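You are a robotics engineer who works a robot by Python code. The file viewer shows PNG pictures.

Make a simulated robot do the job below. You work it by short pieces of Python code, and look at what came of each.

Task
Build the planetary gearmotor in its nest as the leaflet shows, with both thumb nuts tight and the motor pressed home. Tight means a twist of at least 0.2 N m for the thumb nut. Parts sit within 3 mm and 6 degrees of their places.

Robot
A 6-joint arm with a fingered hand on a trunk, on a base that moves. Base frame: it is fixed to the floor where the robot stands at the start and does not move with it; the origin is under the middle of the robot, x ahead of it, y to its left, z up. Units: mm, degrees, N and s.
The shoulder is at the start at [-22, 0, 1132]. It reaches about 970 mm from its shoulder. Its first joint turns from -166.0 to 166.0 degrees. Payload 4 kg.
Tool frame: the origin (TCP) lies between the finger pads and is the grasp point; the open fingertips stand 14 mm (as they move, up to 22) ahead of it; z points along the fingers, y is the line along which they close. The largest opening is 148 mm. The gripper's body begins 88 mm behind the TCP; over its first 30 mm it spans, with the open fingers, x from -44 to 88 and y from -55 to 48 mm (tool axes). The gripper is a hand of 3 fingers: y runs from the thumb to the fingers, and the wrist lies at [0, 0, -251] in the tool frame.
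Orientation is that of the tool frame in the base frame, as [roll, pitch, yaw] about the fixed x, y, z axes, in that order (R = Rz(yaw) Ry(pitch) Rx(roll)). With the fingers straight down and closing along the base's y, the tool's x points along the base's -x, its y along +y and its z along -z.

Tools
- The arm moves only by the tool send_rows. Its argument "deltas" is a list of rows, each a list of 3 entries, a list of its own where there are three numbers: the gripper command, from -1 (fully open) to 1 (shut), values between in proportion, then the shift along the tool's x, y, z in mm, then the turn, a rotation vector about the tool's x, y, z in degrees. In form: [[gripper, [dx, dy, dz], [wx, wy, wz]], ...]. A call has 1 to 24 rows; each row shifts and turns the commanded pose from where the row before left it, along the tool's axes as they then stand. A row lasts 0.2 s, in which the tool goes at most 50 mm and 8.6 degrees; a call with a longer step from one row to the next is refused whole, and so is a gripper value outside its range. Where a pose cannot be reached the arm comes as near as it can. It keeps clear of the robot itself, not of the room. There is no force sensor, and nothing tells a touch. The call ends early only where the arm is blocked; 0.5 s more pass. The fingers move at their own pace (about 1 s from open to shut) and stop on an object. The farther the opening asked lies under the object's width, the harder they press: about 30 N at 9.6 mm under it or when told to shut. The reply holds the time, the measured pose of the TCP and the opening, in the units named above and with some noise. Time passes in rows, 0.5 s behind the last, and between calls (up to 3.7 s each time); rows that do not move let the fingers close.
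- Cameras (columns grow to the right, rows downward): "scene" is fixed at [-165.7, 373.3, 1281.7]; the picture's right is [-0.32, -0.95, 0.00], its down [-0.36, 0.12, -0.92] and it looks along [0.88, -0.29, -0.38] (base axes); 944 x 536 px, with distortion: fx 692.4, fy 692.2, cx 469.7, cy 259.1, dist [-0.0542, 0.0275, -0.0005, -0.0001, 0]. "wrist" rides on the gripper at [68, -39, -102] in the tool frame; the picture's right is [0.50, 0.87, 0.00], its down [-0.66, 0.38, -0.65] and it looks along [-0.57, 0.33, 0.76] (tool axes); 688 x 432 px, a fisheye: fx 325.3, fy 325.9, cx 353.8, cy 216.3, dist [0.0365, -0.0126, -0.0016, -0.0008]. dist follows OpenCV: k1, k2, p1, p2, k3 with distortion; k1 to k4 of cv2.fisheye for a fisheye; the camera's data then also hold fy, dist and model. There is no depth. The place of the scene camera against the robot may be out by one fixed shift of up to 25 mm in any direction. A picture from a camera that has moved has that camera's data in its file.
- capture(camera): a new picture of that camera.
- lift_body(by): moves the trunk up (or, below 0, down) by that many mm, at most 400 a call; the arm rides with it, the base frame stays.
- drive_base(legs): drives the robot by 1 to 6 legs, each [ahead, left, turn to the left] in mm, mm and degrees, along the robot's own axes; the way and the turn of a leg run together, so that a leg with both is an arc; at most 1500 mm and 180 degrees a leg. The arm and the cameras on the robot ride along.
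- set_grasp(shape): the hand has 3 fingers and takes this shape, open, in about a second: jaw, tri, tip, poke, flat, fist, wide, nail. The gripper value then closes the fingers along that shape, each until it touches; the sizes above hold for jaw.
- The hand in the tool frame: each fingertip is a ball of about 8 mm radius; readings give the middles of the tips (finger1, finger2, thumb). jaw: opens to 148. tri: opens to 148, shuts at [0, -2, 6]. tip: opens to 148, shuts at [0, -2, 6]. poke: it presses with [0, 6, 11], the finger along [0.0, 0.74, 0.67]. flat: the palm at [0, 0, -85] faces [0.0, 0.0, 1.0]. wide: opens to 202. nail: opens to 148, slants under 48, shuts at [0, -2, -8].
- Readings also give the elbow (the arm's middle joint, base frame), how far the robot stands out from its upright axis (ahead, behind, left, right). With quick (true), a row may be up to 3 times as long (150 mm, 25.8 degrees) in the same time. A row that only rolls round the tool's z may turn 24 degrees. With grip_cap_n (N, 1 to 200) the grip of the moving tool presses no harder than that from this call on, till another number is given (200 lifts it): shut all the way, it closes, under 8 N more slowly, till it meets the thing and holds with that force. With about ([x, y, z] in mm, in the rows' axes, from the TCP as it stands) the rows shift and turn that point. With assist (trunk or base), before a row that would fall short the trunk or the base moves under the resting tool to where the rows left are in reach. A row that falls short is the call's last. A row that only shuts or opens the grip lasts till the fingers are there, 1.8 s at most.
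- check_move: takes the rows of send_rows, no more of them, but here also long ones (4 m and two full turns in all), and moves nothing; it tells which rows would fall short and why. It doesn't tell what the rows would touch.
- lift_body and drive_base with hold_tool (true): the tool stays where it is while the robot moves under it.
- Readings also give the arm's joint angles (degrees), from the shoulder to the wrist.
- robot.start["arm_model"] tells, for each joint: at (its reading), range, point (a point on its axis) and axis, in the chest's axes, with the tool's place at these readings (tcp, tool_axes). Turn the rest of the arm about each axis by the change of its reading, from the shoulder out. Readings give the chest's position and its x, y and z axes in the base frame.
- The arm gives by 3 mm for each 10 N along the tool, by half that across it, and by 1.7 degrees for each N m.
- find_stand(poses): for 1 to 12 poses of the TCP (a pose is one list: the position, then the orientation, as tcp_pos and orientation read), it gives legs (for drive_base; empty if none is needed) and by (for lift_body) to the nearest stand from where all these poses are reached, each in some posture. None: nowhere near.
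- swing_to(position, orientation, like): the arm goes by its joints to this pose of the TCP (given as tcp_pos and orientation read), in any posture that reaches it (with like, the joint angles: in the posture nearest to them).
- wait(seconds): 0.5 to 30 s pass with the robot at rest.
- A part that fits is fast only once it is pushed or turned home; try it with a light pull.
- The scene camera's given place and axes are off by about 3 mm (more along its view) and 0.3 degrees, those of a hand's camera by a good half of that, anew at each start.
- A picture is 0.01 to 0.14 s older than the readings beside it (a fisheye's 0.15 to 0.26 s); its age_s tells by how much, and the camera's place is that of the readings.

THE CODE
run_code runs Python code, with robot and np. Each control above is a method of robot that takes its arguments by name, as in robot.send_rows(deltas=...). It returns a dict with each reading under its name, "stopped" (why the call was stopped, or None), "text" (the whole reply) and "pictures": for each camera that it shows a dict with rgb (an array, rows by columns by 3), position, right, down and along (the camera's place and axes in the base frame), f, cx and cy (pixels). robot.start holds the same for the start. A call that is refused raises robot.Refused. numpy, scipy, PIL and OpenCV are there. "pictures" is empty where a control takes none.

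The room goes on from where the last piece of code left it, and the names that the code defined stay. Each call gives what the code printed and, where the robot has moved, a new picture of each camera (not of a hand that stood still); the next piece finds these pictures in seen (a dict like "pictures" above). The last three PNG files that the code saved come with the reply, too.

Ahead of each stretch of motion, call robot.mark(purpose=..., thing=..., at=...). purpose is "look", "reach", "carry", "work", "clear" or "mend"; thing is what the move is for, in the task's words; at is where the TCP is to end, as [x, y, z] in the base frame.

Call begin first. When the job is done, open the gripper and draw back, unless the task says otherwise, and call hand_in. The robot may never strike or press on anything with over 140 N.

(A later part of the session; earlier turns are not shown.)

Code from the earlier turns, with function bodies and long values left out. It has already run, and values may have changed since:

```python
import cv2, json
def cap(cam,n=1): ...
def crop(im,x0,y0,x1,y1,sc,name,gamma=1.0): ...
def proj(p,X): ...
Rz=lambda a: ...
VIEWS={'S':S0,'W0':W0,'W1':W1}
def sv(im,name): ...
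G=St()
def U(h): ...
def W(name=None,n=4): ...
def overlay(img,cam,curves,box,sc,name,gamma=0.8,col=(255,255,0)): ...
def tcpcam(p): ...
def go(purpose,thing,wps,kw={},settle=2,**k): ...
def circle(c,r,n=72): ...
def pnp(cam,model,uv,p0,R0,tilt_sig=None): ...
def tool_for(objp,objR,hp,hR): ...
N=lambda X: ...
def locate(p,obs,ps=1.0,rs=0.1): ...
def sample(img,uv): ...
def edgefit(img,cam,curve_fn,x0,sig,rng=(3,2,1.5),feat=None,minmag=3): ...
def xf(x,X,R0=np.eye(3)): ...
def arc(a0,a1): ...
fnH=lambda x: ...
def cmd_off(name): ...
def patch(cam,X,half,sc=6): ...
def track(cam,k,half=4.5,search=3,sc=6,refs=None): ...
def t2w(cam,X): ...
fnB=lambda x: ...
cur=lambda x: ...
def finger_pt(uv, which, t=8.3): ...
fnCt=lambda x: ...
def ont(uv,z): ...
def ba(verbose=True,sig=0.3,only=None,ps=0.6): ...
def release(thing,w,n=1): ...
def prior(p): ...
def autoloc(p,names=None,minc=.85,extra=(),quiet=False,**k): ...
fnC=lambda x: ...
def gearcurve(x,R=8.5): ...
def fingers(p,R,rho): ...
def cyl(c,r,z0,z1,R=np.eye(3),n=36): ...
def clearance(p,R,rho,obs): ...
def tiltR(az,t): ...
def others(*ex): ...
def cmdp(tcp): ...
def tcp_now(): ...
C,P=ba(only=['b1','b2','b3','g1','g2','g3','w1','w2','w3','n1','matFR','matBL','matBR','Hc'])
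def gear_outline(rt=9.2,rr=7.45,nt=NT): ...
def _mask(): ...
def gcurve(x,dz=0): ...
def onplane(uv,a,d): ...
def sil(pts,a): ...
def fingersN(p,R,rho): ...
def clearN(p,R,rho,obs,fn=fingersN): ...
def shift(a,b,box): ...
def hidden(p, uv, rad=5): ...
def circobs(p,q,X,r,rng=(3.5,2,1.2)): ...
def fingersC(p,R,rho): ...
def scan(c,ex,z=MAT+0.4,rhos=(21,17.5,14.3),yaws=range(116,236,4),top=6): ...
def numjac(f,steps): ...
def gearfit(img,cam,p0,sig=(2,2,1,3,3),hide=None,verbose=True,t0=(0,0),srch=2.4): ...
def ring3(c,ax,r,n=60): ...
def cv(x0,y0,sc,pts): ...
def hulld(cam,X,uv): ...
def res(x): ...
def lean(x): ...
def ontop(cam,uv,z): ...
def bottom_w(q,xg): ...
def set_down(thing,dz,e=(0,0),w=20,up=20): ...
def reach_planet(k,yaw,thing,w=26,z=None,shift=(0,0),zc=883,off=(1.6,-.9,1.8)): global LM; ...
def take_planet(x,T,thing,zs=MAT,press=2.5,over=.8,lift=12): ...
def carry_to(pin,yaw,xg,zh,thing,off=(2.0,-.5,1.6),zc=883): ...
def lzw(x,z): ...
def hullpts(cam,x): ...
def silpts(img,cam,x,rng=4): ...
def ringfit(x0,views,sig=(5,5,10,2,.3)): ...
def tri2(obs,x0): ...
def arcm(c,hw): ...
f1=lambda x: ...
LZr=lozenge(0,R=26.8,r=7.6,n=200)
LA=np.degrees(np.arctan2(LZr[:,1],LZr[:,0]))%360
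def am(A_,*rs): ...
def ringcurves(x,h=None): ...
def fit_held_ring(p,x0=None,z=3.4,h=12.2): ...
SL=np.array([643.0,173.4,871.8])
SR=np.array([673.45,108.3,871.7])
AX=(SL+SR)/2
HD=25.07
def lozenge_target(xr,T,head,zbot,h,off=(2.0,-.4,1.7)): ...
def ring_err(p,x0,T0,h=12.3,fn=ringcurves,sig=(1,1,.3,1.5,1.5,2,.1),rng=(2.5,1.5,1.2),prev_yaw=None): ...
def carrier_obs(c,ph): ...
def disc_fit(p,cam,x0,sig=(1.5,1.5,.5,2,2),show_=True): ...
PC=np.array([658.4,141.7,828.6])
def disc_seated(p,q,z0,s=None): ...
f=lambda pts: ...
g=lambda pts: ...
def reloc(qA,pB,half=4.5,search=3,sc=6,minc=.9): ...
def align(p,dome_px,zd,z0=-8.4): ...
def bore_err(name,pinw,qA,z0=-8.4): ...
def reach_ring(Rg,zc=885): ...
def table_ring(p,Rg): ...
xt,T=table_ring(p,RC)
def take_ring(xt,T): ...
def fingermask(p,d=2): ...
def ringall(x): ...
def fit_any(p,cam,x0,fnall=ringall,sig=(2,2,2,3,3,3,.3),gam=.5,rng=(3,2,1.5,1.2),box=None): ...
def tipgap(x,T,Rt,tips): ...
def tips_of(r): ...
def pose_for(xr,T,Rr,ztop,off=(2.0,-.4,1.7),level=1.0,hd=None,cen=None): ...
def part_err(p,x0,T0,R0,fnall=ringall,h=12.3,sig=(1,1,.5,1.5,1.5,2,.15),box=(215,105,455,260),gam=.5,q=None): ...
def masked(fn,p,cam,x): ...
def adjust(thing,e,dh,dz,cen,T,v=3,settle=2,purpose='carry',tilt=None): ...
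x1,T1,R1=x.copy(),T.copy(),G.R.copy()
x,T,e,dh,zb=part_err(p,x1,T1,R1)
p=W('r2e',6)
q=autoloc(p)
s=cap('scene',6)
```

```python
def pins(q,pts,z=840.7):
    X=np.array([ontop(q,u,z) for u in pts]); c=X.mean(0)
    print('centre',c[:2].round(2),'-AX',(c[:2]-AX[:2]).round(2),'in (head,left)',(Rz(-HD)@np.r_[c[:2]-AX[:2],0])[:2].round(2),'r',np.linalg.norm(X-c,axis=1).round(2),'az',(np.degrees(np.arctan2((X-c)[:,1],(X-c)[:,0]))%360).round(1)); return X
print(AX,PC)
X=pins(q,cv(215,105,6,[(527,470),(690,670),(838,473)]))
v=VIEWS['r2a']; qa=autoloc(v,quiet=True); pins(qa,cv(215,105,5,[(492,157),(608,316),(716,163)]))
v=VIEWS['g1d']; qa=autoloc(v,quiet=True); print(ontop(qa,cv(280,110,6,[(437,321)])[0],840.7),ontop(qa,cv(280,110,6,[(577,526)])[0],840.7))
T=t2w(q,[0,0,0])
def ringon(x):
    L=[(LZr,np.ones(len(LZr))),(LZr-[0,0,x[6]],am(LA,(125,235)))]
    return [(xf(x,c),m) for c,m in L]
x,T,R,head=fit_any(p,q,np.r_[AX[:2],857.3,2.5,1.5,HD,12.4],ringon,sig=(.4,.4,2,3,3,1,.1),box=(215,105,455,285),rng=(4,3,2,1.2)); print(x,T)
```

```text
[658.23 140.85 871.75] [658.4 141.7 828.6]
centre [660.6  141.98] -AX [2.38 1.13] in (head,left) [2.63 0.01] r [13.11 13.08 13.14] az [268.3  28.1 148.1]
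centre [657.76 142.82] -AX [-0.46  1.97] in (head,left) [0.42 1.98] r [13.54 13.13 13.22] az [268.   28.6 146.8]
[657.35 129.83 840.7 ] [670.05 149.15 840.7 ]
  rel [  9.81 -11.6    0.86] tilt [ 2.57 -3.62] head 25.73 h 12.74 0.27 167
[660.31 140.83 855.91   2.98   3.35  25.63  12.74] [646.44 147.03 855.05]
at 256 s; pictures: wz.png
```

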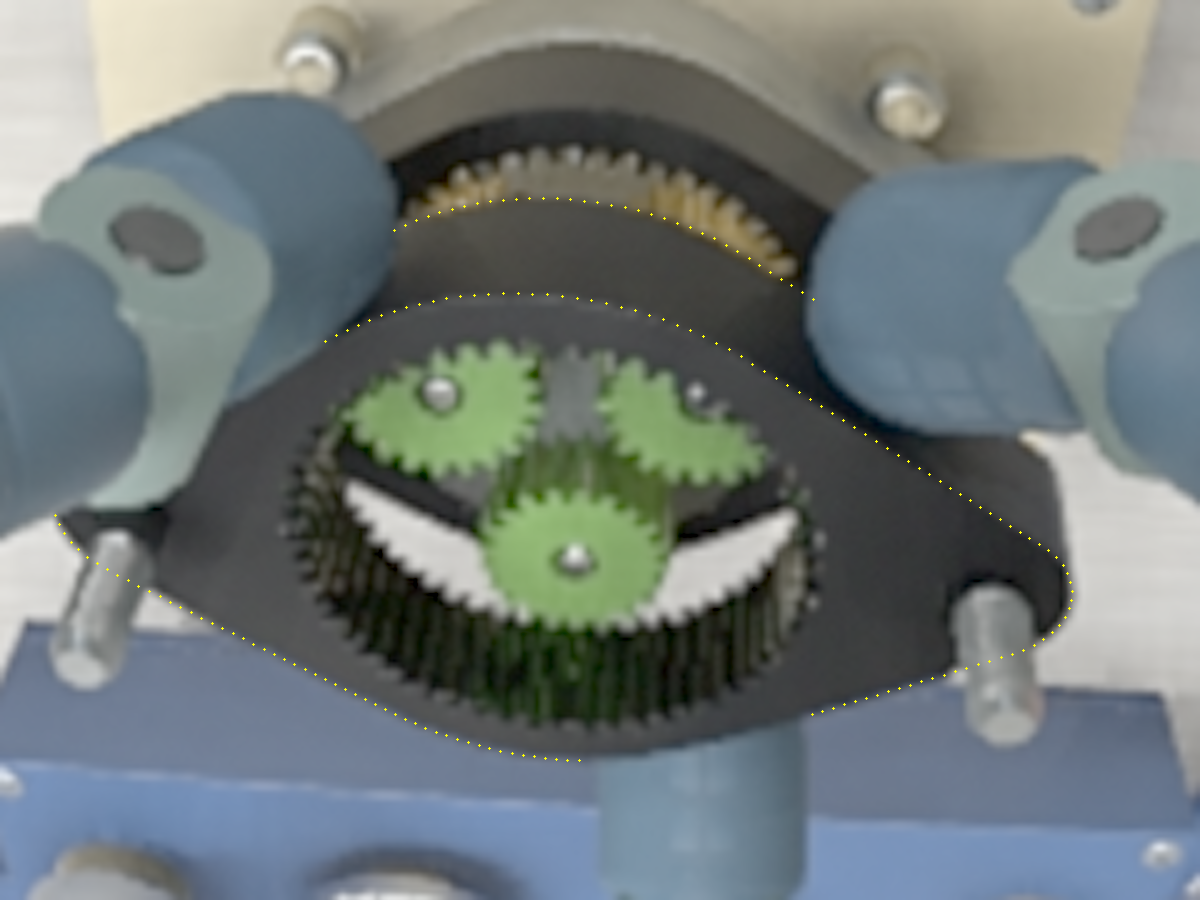

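```python
s=cap('scene',12)
ims=[]
for cen in ([660.6,142,832.3],[658.3,141,835.4]):
    a=np.arange(130,290,4.); arc=lambda z,r_,c_:np.stack([c_[0]+r_*np.cos(np.radians(a)),c_[1]+r_*np.sin(np.radians(a)),0*a+z],1)
    ims.append(overlay(s['f32'],C['S'],[arc(cen[2],18.35,cen),arc(828.3,26.8,PC)],(410,305,460,345),16,None,gamma=.55))
ims.append(overlay(s['f32'],C['S'],[],(410,305,460,345),16,None,gamma=.55))
sv(np.vstack([np.hstack(ims[:2]),np.hstack([ims[2],ims[2]*0])]),'sz.png')
cur=[circle((660.6,142,832.3),18.35,90),circle((PC[0],PC[1],828.3),21,90),xf(np.r_[PC[:2],828.3,0,0,HD],LZr)]
overlay(p['f32'],q,cur,(255,115,415,265),8,'wz.png',gamma=.45);
```

```text
at 256 s; pictures: sz.png, wz.png
```

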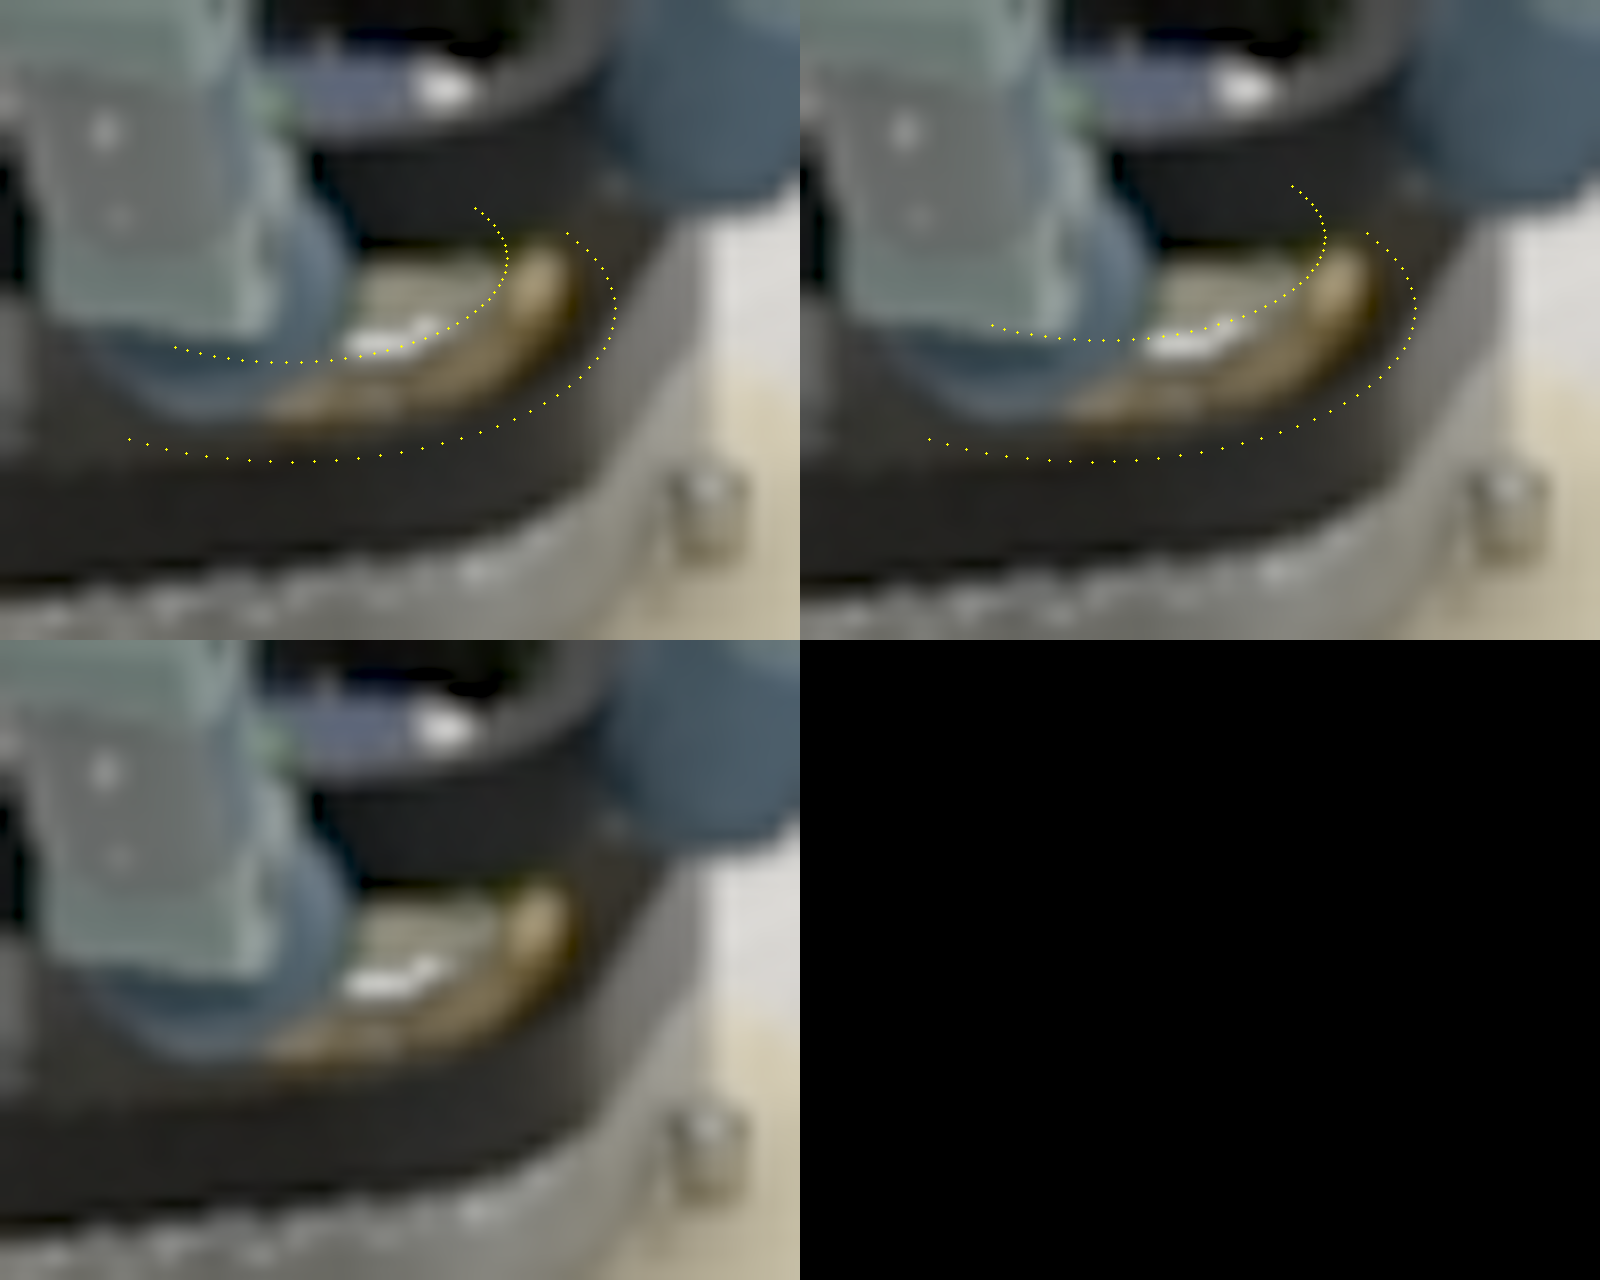

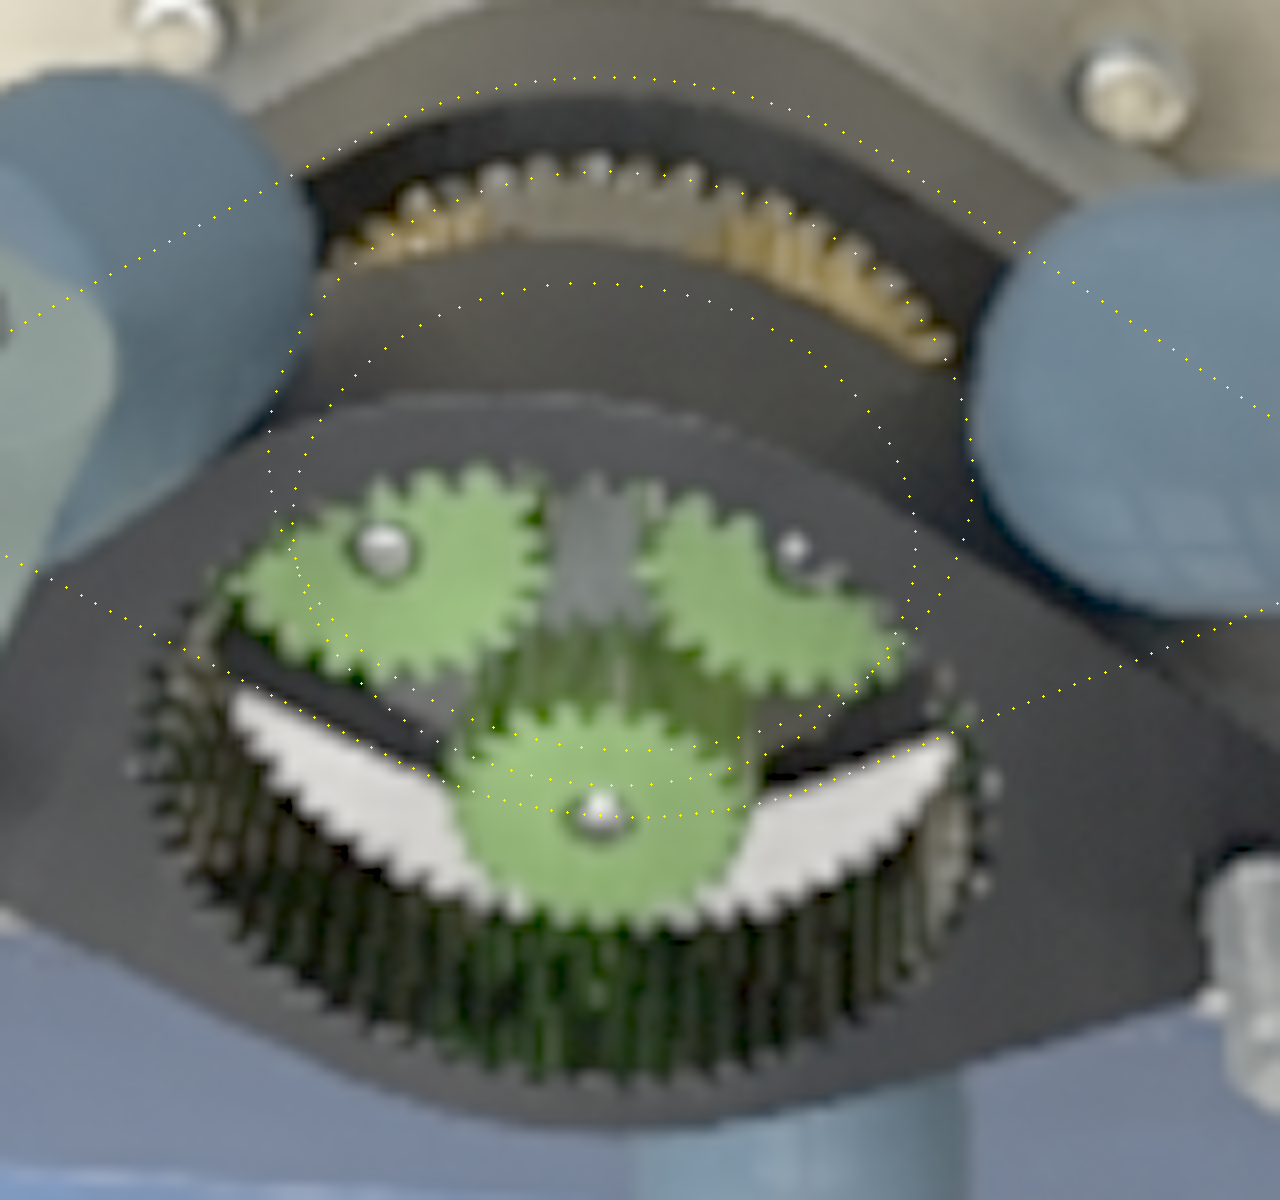

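```python
def loz2(R_,r_,d=36,n=160):
    # same point count for any size: support-function form
    al=np.degrees(np.arcsin((R_-r_)/d)); P_=[]
    for sx,sy in ((1,1),(-1,1),(-1,-1),(1,-1)):
        a=np.radians(np.linspace(0,al,11)[:-1]); A=np.stack([R_*np.cos(a),R_*np.sin(a)],1)
        a0=np.radians(al); p0=np.array([R_*np.cos(a0),R_*np.sin(a0)]); p1=np.array([r_*np.cos(a0),d+r_*np.sin(a0)])
        B=p0+(p1-p0)*np.linspace(0,1,23)[:-1,None]
        a=np.radians(np.linspace(al,90,9)[:-1]); Cc=np.stack([r_*np.cos(a),d+r_*np.sin(a)],1)
        Q=np.vstack([A,B,Cc])*[sx,sy]; P_.append(Q if sx*sy>0 else Q[::-1])
    Q=np.vstack(P_); return np.c_[Q,np.zeros(len(Q))]
L2=loz2(26.8,7.6); LA2=np.degrees(np.arctan2(L2[:,1],L2[:,0]))%360
v=VIEWS['rC_h']; cam=prior(v)
for gam in (.5,1):
    def fn(x):
        Lz=loz2(x[7],x[8])
        L=[(Lz,np.ones(len(Lz))),(Lz-[0,0,x[6]],am(LA2,(125,235))),(circle((0,36,0),x[9],40),np.ones(40)*3),(circle((0,-36,0),x[9],40),np.ones(40)*3)]
        return [(xf(x,c),m) for c,m in L]
    x_,e_,n_=edgefit((255*(v['f32']/255)**gam).astype(np.float32),cam,fn,np.r_[xt,26.8,7.6,3.1],np.array([3,3,3,.3,.3,3,1,1,1,1]),rng=(2,1.5,1.2,1.2))
    print(gam,x_.round(2),e_,n_)
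    if gam==.5: RL=x_[6:].copy()
L2=loz2(RL[1],RL[2])
def ringon(x):
    L=[(L2,np.ones(len(L2))),(L2-[0,0,x[6]],am(LA2,(125,235)))]
    return [(xf(x,c),m) for c,m in L]
def ringall(x):
    return ringon(x)+[(xf(x,circle((0,s_*36,0),RL[3],40)),np.ones(40)*2) for s_ in (1,-1)]
x,T,R,head=fit_any(p,q,np.r_[AX[:2],857.3,2.5,1.5,HD,RL[0]],ringon,sig=(.4,.4,2,3,3,1,.1),box=(215,105,455,285),rng=(4,3,2,1.2)); print(x,T)
v=VIEWS['r2c']; qa=autoloc(v,quiet=True)
for f_ in (ringon,ringall): print(fit_any(v,qa,np.r_[AX[:2],874.7,0,0,HD,RL[0]],f_,sig=(1,1,2,3,3,1,.1))[0])
```

```text
0.5 [ 742.66 -104.38  793.52    0.11    3.38   15.37   10.47   27.46    7.71    3.18] 0.6 270
1 [ 742.7  -104.39  793.47    0.22    2.54   15.36   11.06   27.38    7.84    3.41] 0.54 270
  rel [ 10.03 -11.77   0.62] tilt [ 3.87 -3.89] head 26.35 h 12.17 0.3 130
[660.65 140.94 855.66   2.93   4.71  26.2   12.17] [646.44 147.03 855.05]
  rel [  8.72 -10.61  -2.48] tilt [ 1.06 -0.39] head 25.38 h 11.85 0.26 123
[659.32 140.92 873.87   0.15   1.13  25.37  11.85]
  rel [  8.55 -10.32  -1.96] tilt [1.65 0.3 ] head 24.19 h 11.68 0.46 156
[658.92 140.86 874.38  -0.64   1.56  24.2   11.68]
at 256 s; pictures: wz.png
```

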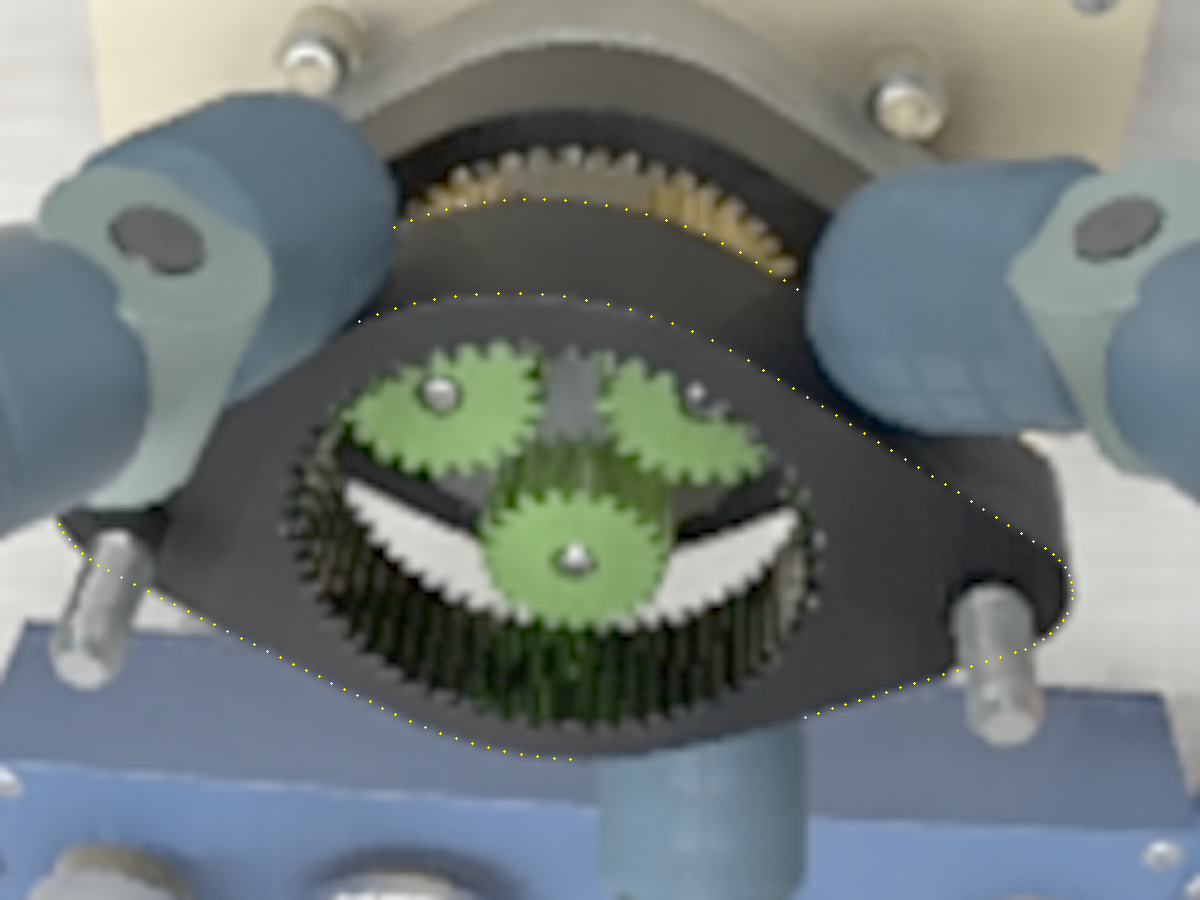

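```python
L2=LZr.copy(); LA2=LA.copy(); RL=np.array([12.3,26.8,7.6,3.1])
for nm,u,S_ in (('L',(1203,868),SL),('R',(101,803),SR)):
    X=ontop(q,cv(215,105,6,[u])[0],S_[2]); print(nm,(Rz(-HD)@(X-S_)).round(2))
v=VIEWS['r2d']; qa=autoloc(v,quiet=True)
for nm,u,S_ in (('L',(1226,926),SL),('R',(80,857),SR)):
    X=ontop(qa,cv(215,105,6,[u])[0],S_[2]); print('pressed',nm,(Rz(-HD)@(X-S_)).round(2))
# rectified views of the front of the stack, at ring 1's top and at the housing's top
def rect(v,qv,z,ctr,hw=(26,34),sc=10,gam=.45):
    a,b=np.meshgrid(np.arange(hw[1],-hw[1],-1/sc),np.arange(hw[0],-hw[0],-1/sc))
    X=np.r_[ctr[:2],z]+b.reshape(-1,1)*U(HD)+a.reshape(-1,1)*U(HD+90)
    uv=proj(qv,X).astype(np.float32).reshape(*a.shape,2)
    im=cv2.remap(v['f32'].astype(np.float32),uv[...,0],uv[...,1],cv2.INTER_CUBIC)
    return (255*(np.clip(im,0,255)/255)**gam).astype(np.uint8)
ims=[]
for nm in ('g1d','r2c','r2e'):
    v=VIEWS[nm]; qa=autoloc(v,quiet=True); im=rect(v,qa,828.3,AX-U(HD)*22,hw=(14,30),sc=16).copy()
    for k in (26.8,21): 
        for X in circle((0,0,0),k,200): cv2.circle(im,(int((30-X[1])*16),int((14-22-X[0])*16)),1,(255,255,0),-1)
    ims.append(im)
sv(np.vstack(ims),'wz.png')
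```

```text
L [ 1.84 -0.8   0.  ]
R [ 1.58 -0.27  0.  ]
pressed L [-0.22 -0.07  0.  ]
pressed R [-0.35  0.42  0.  ]
at 256 s; pictures: wz.png
```

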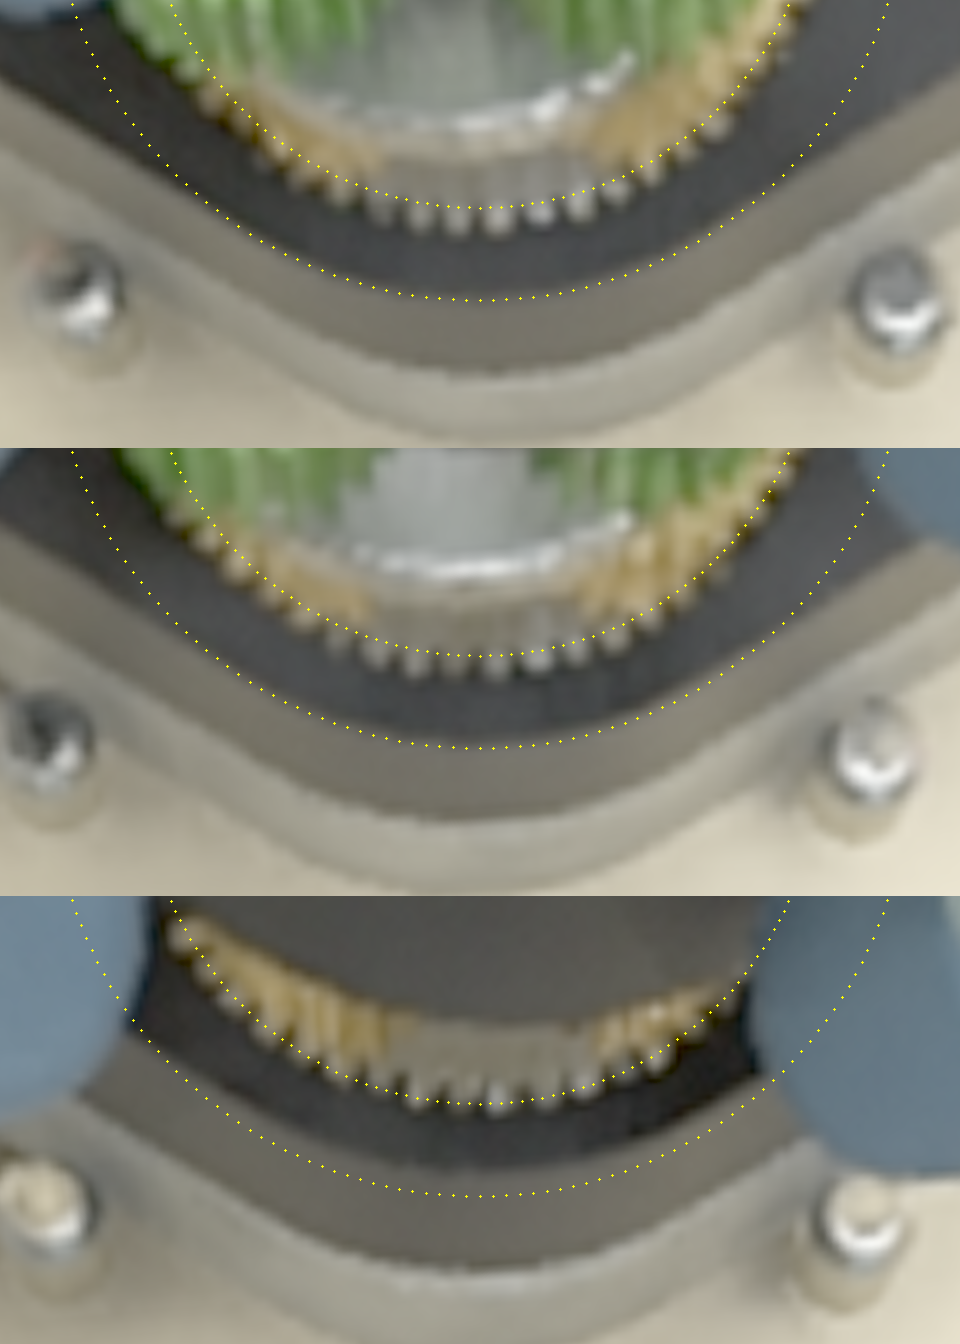

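```python
def hl2w(a,b): return (U(HD)*a+U(HD+90)*b)
n=np.r_[hl2w(np.radians(2.3),np.radians(-3.3))[:2],1]; n/=np.linalg.norm(n); tl=np.degrees(np.cross(n,[0,0,1.]))
cen=np.r_[AX[:2]+hl2w(1.3,-.5)[:2],850.5]
adjust('ring',hl2w(-1.2,.5)[:2],0,-.8,cen,T,v=1.2,settle=3,purpose='mend',tilt=tl)
p=W('r2f',6); q=autoloc(p); print(t2w(q,[0,0,0])-G.p)
x,T,R,head=fit_any(p,q,np.r_[AX[:2],856,0,0,HD,12.4],ringon,sig=(.4,.4,2,3,3,1,.1),rng=(4,3,2,1.2)); print(x,T)
crop(p['f32'],215,105,455,285,6,'wz.png',0.5)
```

```text
t 256.7 tcp [643.4 147.  853.5] cmd [643.51 146.95 852.12] err [-0.11  0.05  1.38] rot err [ 0.15 -0.08  0.21] yaw 178.8 w 53.1 stopped None
   tips [[17.5, 9.0, 3.9], [-32.7, 20.3, 5.2], [-0.2, -35.2, 5.1]] q [-9.5, 31.0, 0.0, 117.8, -14.6, 21.3, -41.2]
  loc shift [-0.18 -0.2  -0.53] [ 0.   -0.03 -0.13] {'nsFR': 0.19, 'nsFL': 0.13, 'bsFL': 0.27, 'bsFR': 0.19, 'gL': 0.14, 'matFR': 0.17, 'w2': 0.04, 'w1': 0.2}
[1.76 0.32 1.6 ]
  rel [  9.8  -11.76   1.95] tilt [ 0.36 -0.55] head 25.79 h 12.71 0.25 165
[659.22 140.94 855.67   0.46   0.48  25.79  12.71] [645.28 147.27 853.72]
at 257 s; pictures: scene, wrist, wz.png
```

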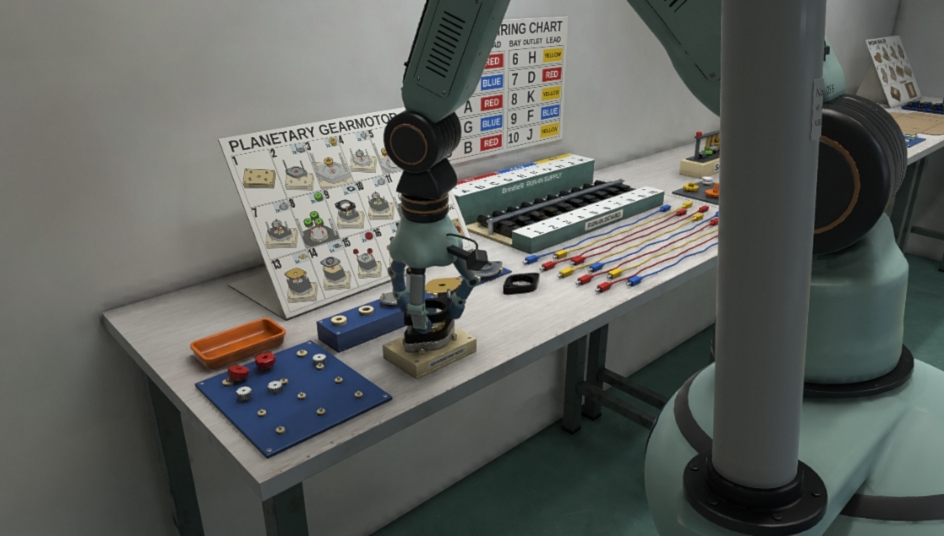

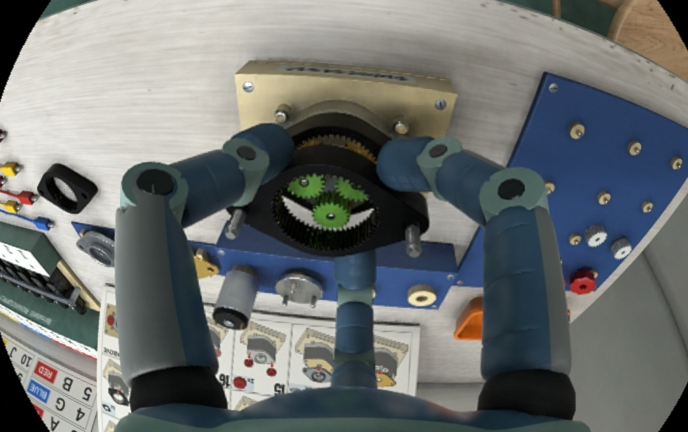

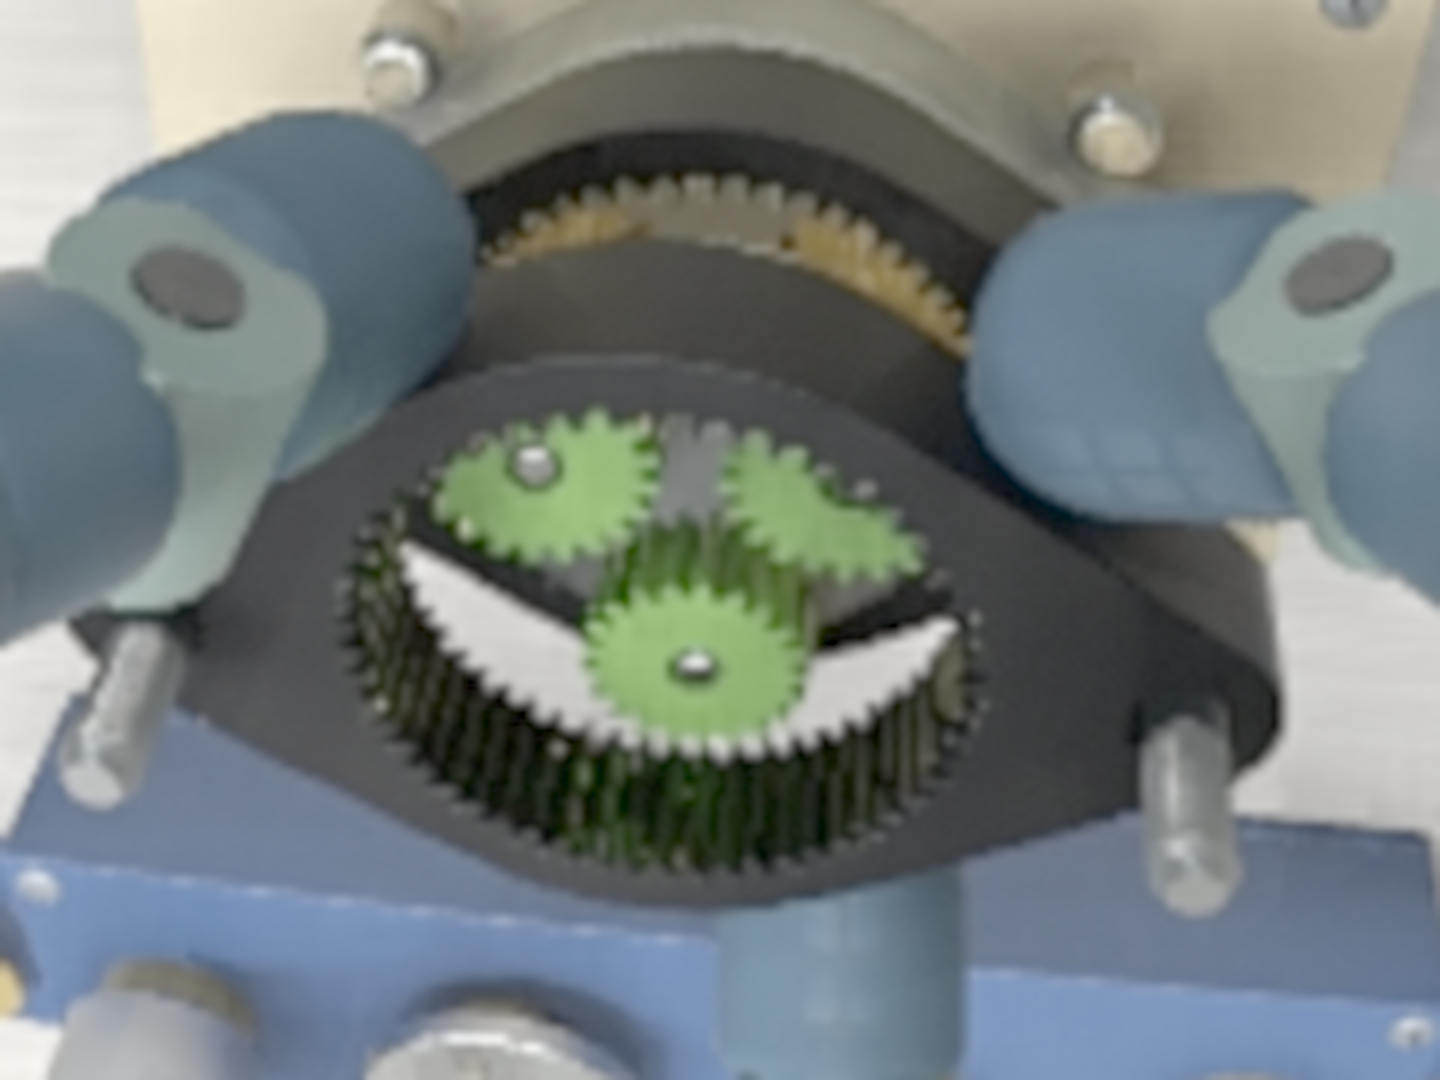

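```python
for nm,u,S_ in (('L',(1195,890),SL),('R',(95,783),SR)):
    X=ontop(q,cv(215,105,6,[u])[0],S_[2]); print(nm,(Rz(-HD)@(X-S_)).round(2))
X=pins(q,cv(215,105,6,[(535,465),(694,664),(842,478)]))
# true dome height from several earlier views of the same back pin
obs=[]
for nm,box,u in (('g1d',(280,110,6),(577,526)),('r2a',(215,105,5),(608,316)),('r2b',(215,105,5),(603,347)),('r2c',(215,105,5),(604,407))):
    qa=autoloc(VIEWS[nm],quiet=True); print(nm,ontop(qa,cv(*box,[u])[0],840.7))
print(VIEWS['r2f']['cmd'][0],x)
```

```text
L [-0.36  0.05  0.  ]
R [0.03 0.43 0.  ]
centre [659.71 141.86] -AX [1.48 1.01] in (head,left) [1.77 0.29] r [12.9  13.05 13.09] az [268.2  27.6 148.4]
g1d [670.05 149.15 840.7 ]
r2a [669.29 149.12 840.7 ]
r2b [669.87 148.71 840.7 ]
r2c [670.06 148.62 840.7 ]
[643.51 146.95 852.12] [659.22 140.94 855.67   0.46   0.48  25.79  12.71]
at 257 s; pictures: none, as the robot has not moved
```

```python
go('mend','ring',[dict(p=G.p+hl2w(.6,0)+[0,0,-1],v=1.5,b=.3),dict(p=G.p+hl2w(.6,0)+[0,0,-4.8],v=1.3)],settle=2,acc=6)
p=W('r2g',6); q=autoloc(p); print(t2w(q,[0,0,0])-G.p)
x,T,R,head=fit_any(p,q,np.r_[AX[:2],851.5,0,0,HD,12.4],ringon,sig=(.4,.4,2,3,3,1,.1),rng=(4,3,2,1.2)); print(x,T)
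crop(p['f32'],215,105,455,285,6,'wz.png',0.5)
```

```text
t 258.0 tcp [644.4 147.4 847.8] cmd [644.06 147.2  847.32] err [0.34 0.2  0.48] rot err [ 0.15 -0.08  0.21] yaw 178.8 w 53.2 stopped None
   tips [[17.5, 9.0, 3.9], [-32.7, 20.3, 5.2], [-0.2, -35.2, 5.1]] q [-9.5, 31.7, 0.0, 117.7, -14.9, 20.8, -40.9]
  loc shift [-0.45 -0.5  -0.35] [ 0.01 -0.03 -0.06] {'nsFR': 0.26, 'nsFL': 0.05, 'bsFL': 0.47, 'bsFR': 0.13, 'gL': 0.07, 'matFR': 0.1, 'w2': 0.08, 'w1': 0.17}
[ 1.55 -0.04  1.81]
  rel [  9.72 -11.73   2.16] tilt [ 0.22 -0.25] head 25.63 h 16.45 0.29 153
[659.44 140.8  851.29   0.19   0.27  25.63  16.45] [645.61 147.17 849.13]
at 258 s; pictures: scene, wrist, wz.png
```

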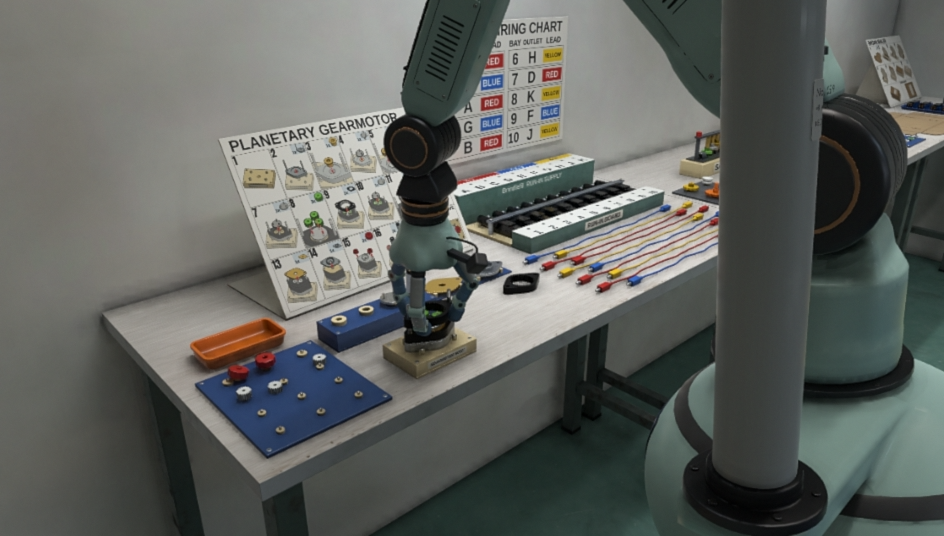

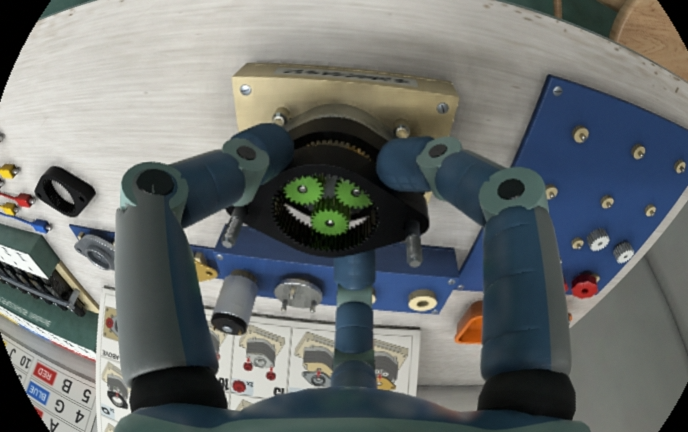

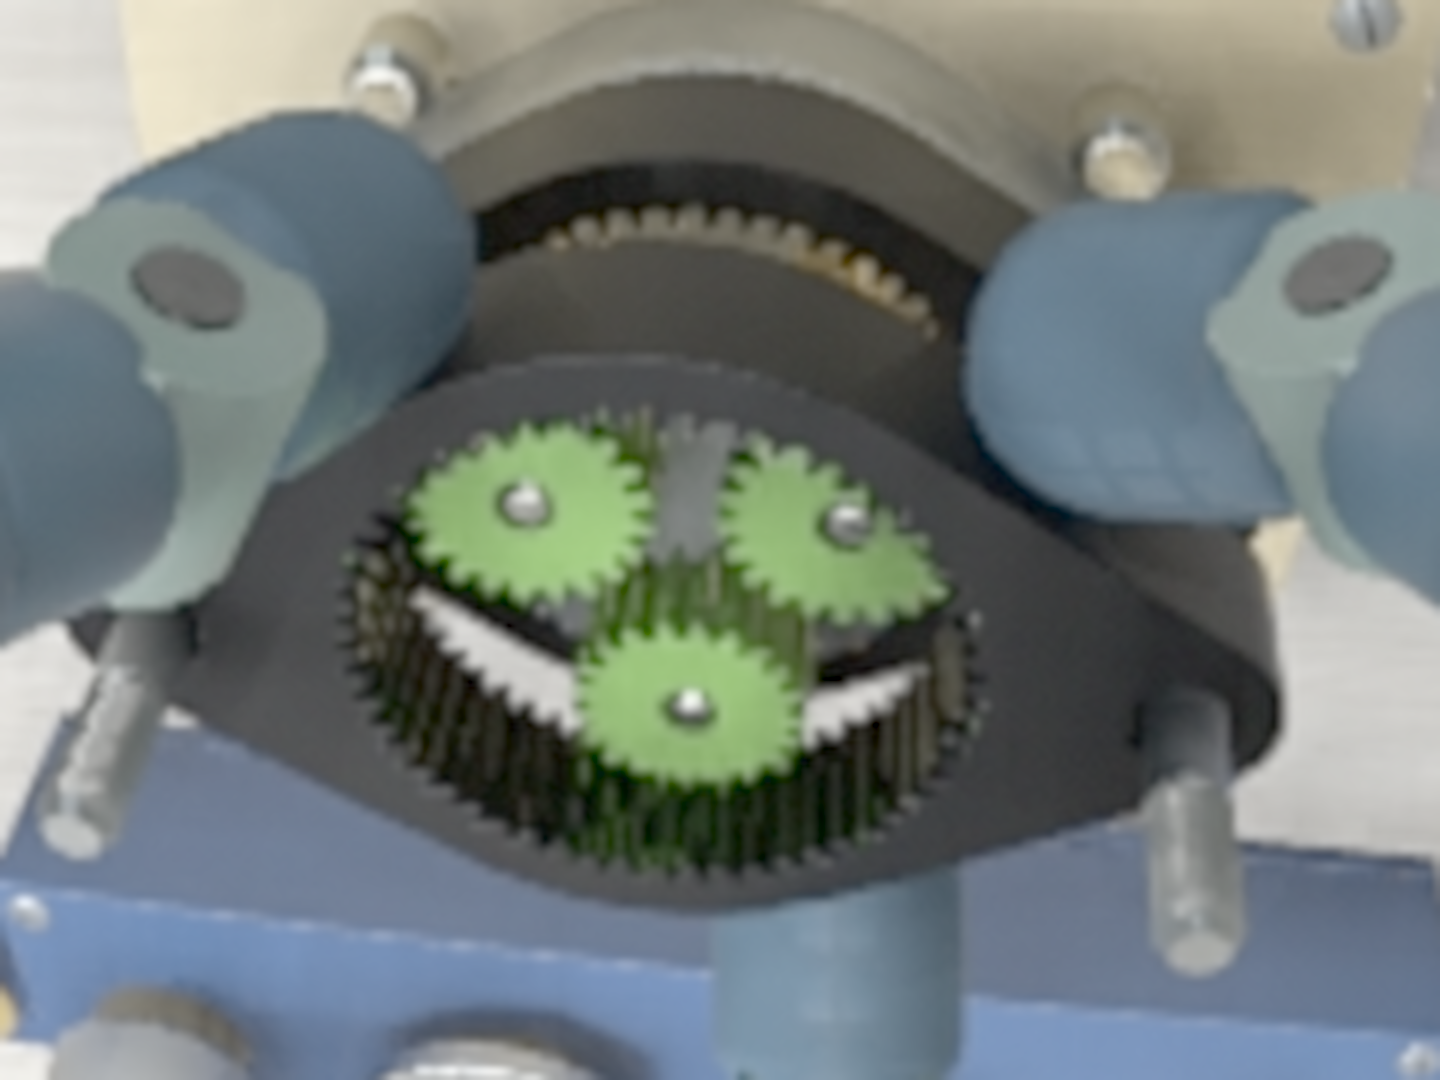

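```python
X=pins(q,cv(215,105,6,[(526,504),(690,706),(847,524)]))
for nm,u,S_ in (('L',(1196,950),SL),('R',(73,835),SR)):
    X=ontop(q,cv(215,105,6,[u])[0],S_[2]); print(nm,(Rz(-HD)@(X-S_)).round(2))
```

```text
centre [659.99 142.13] -AX [1.76 1.28] in (head,left) [2.14 0.41] r [13.16 12.99 13.21] az [267.7  27.  146.7]
L [ 0.11 -0.31  0.  ]
R [0.24 0.22 0.  ]
at 258 s; pictures: none, as the robot has not moved
```

```python
go('mend','ring',[dict(p=G.p+[0,0,-3],v=1.3)],settle=2,acc=6)
p=W('r2h',6); q=autoloc(p); print(t2w(q,[0,0,0])-G.p)
crop(p['f32'],215,105,455,285,6,'wz.png',0.5)
```

```text
t 259.1 tcp [644.6 146.3 844.9] cmd [644.06 147.2  844.32] err [ 0.54 -0.9   0.58] rot err [ 0.15 -0.08  0.21] yaw 178.8 w 52.8 stopped None
   tips [[18.1, 10.4, 4.4], [-32.7, 20.3, 5.2], [-0.2, -35.2, 5.1]] q [-9.5, 32.2, 0.0, 117.7, -15.3, 20.3, -40.5]
  loc shift [-0.67 -0.51 -0.48] [ 0.02 -0.07  0.03] {'nsFR': 0.2, 'bsFL': 0.36, 'bsFR': 0.14, 'gL': 0.21, 'matFR': 0.17, 'w2': 0.12, 'w1': 0.25}
[ 1.33 -0.04  1.69]
at 259 s; pictures: scene, wrist, wz.png
```

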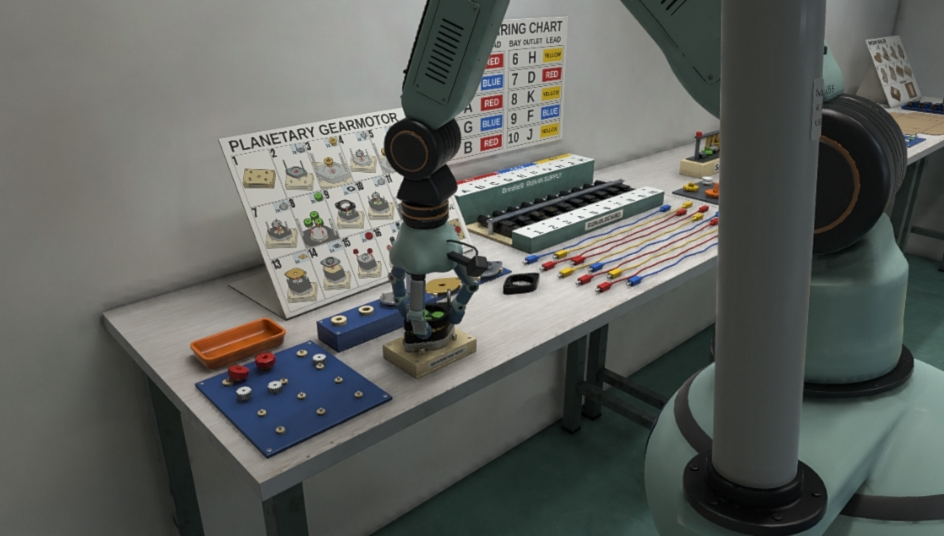

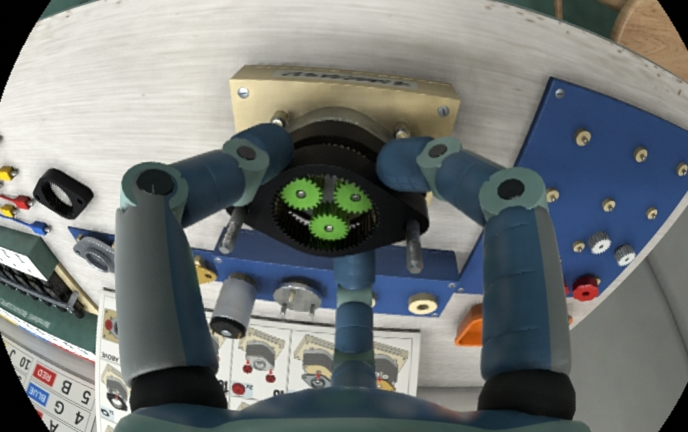

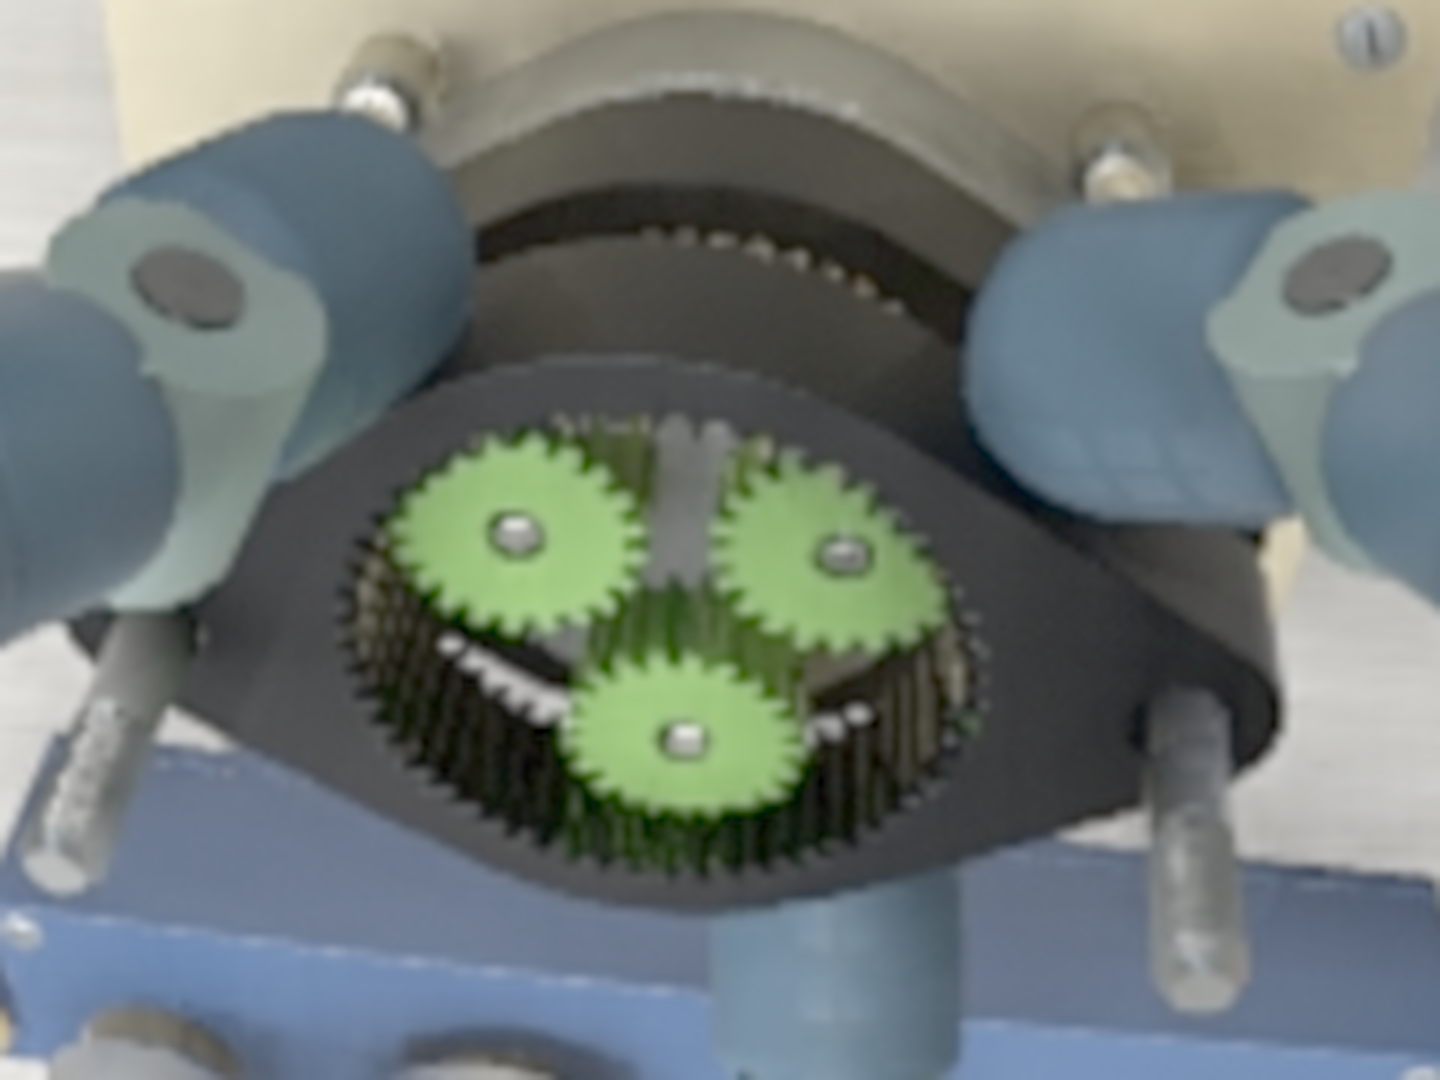

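```python
go('carry','ring',[dict(p=G.p+hl2w(-.3,0)+[0,0,-8.3],v=2.5)],settle=2,acc=6)
p=W('r2i',6); q=autoloc(p); print(t2w(q,[0,0,0])-G.p)
crop(p['f32'],215,105,455,285,5,'wz.png',0.5)
```

```text
t 260.4 tcp [644.4 146.4 839.2] cmd [643.79 147.08 836.02] err [ 0.61 -0.68  3.18] rot err [ 0.25 -0.08  0.22] yaw 178.8 w 52.7 stopped None
   tips [[17.1, 9.0, 4.2], [-32.7, 20.3, 5.2], [-0.2, -35.2, 5.1]] q [-9.5, 33.0, 0.0, 117.7, -16.0, 19.4, -39.8]
  loc shift [-0.91 -0.64  1.1 ] [-0.05  0.16 -0.01] {'nsFR': 0.17, 'nsFL': 0.13, 'bsFL': 0.41, 'gL': 0.15, 'matFR': 0.02, 'w2': 0.18, 'w1': 0.27}
[1.26 0.14 3.51]
at 260 s; pictures: scene, wrist, wz.png
```

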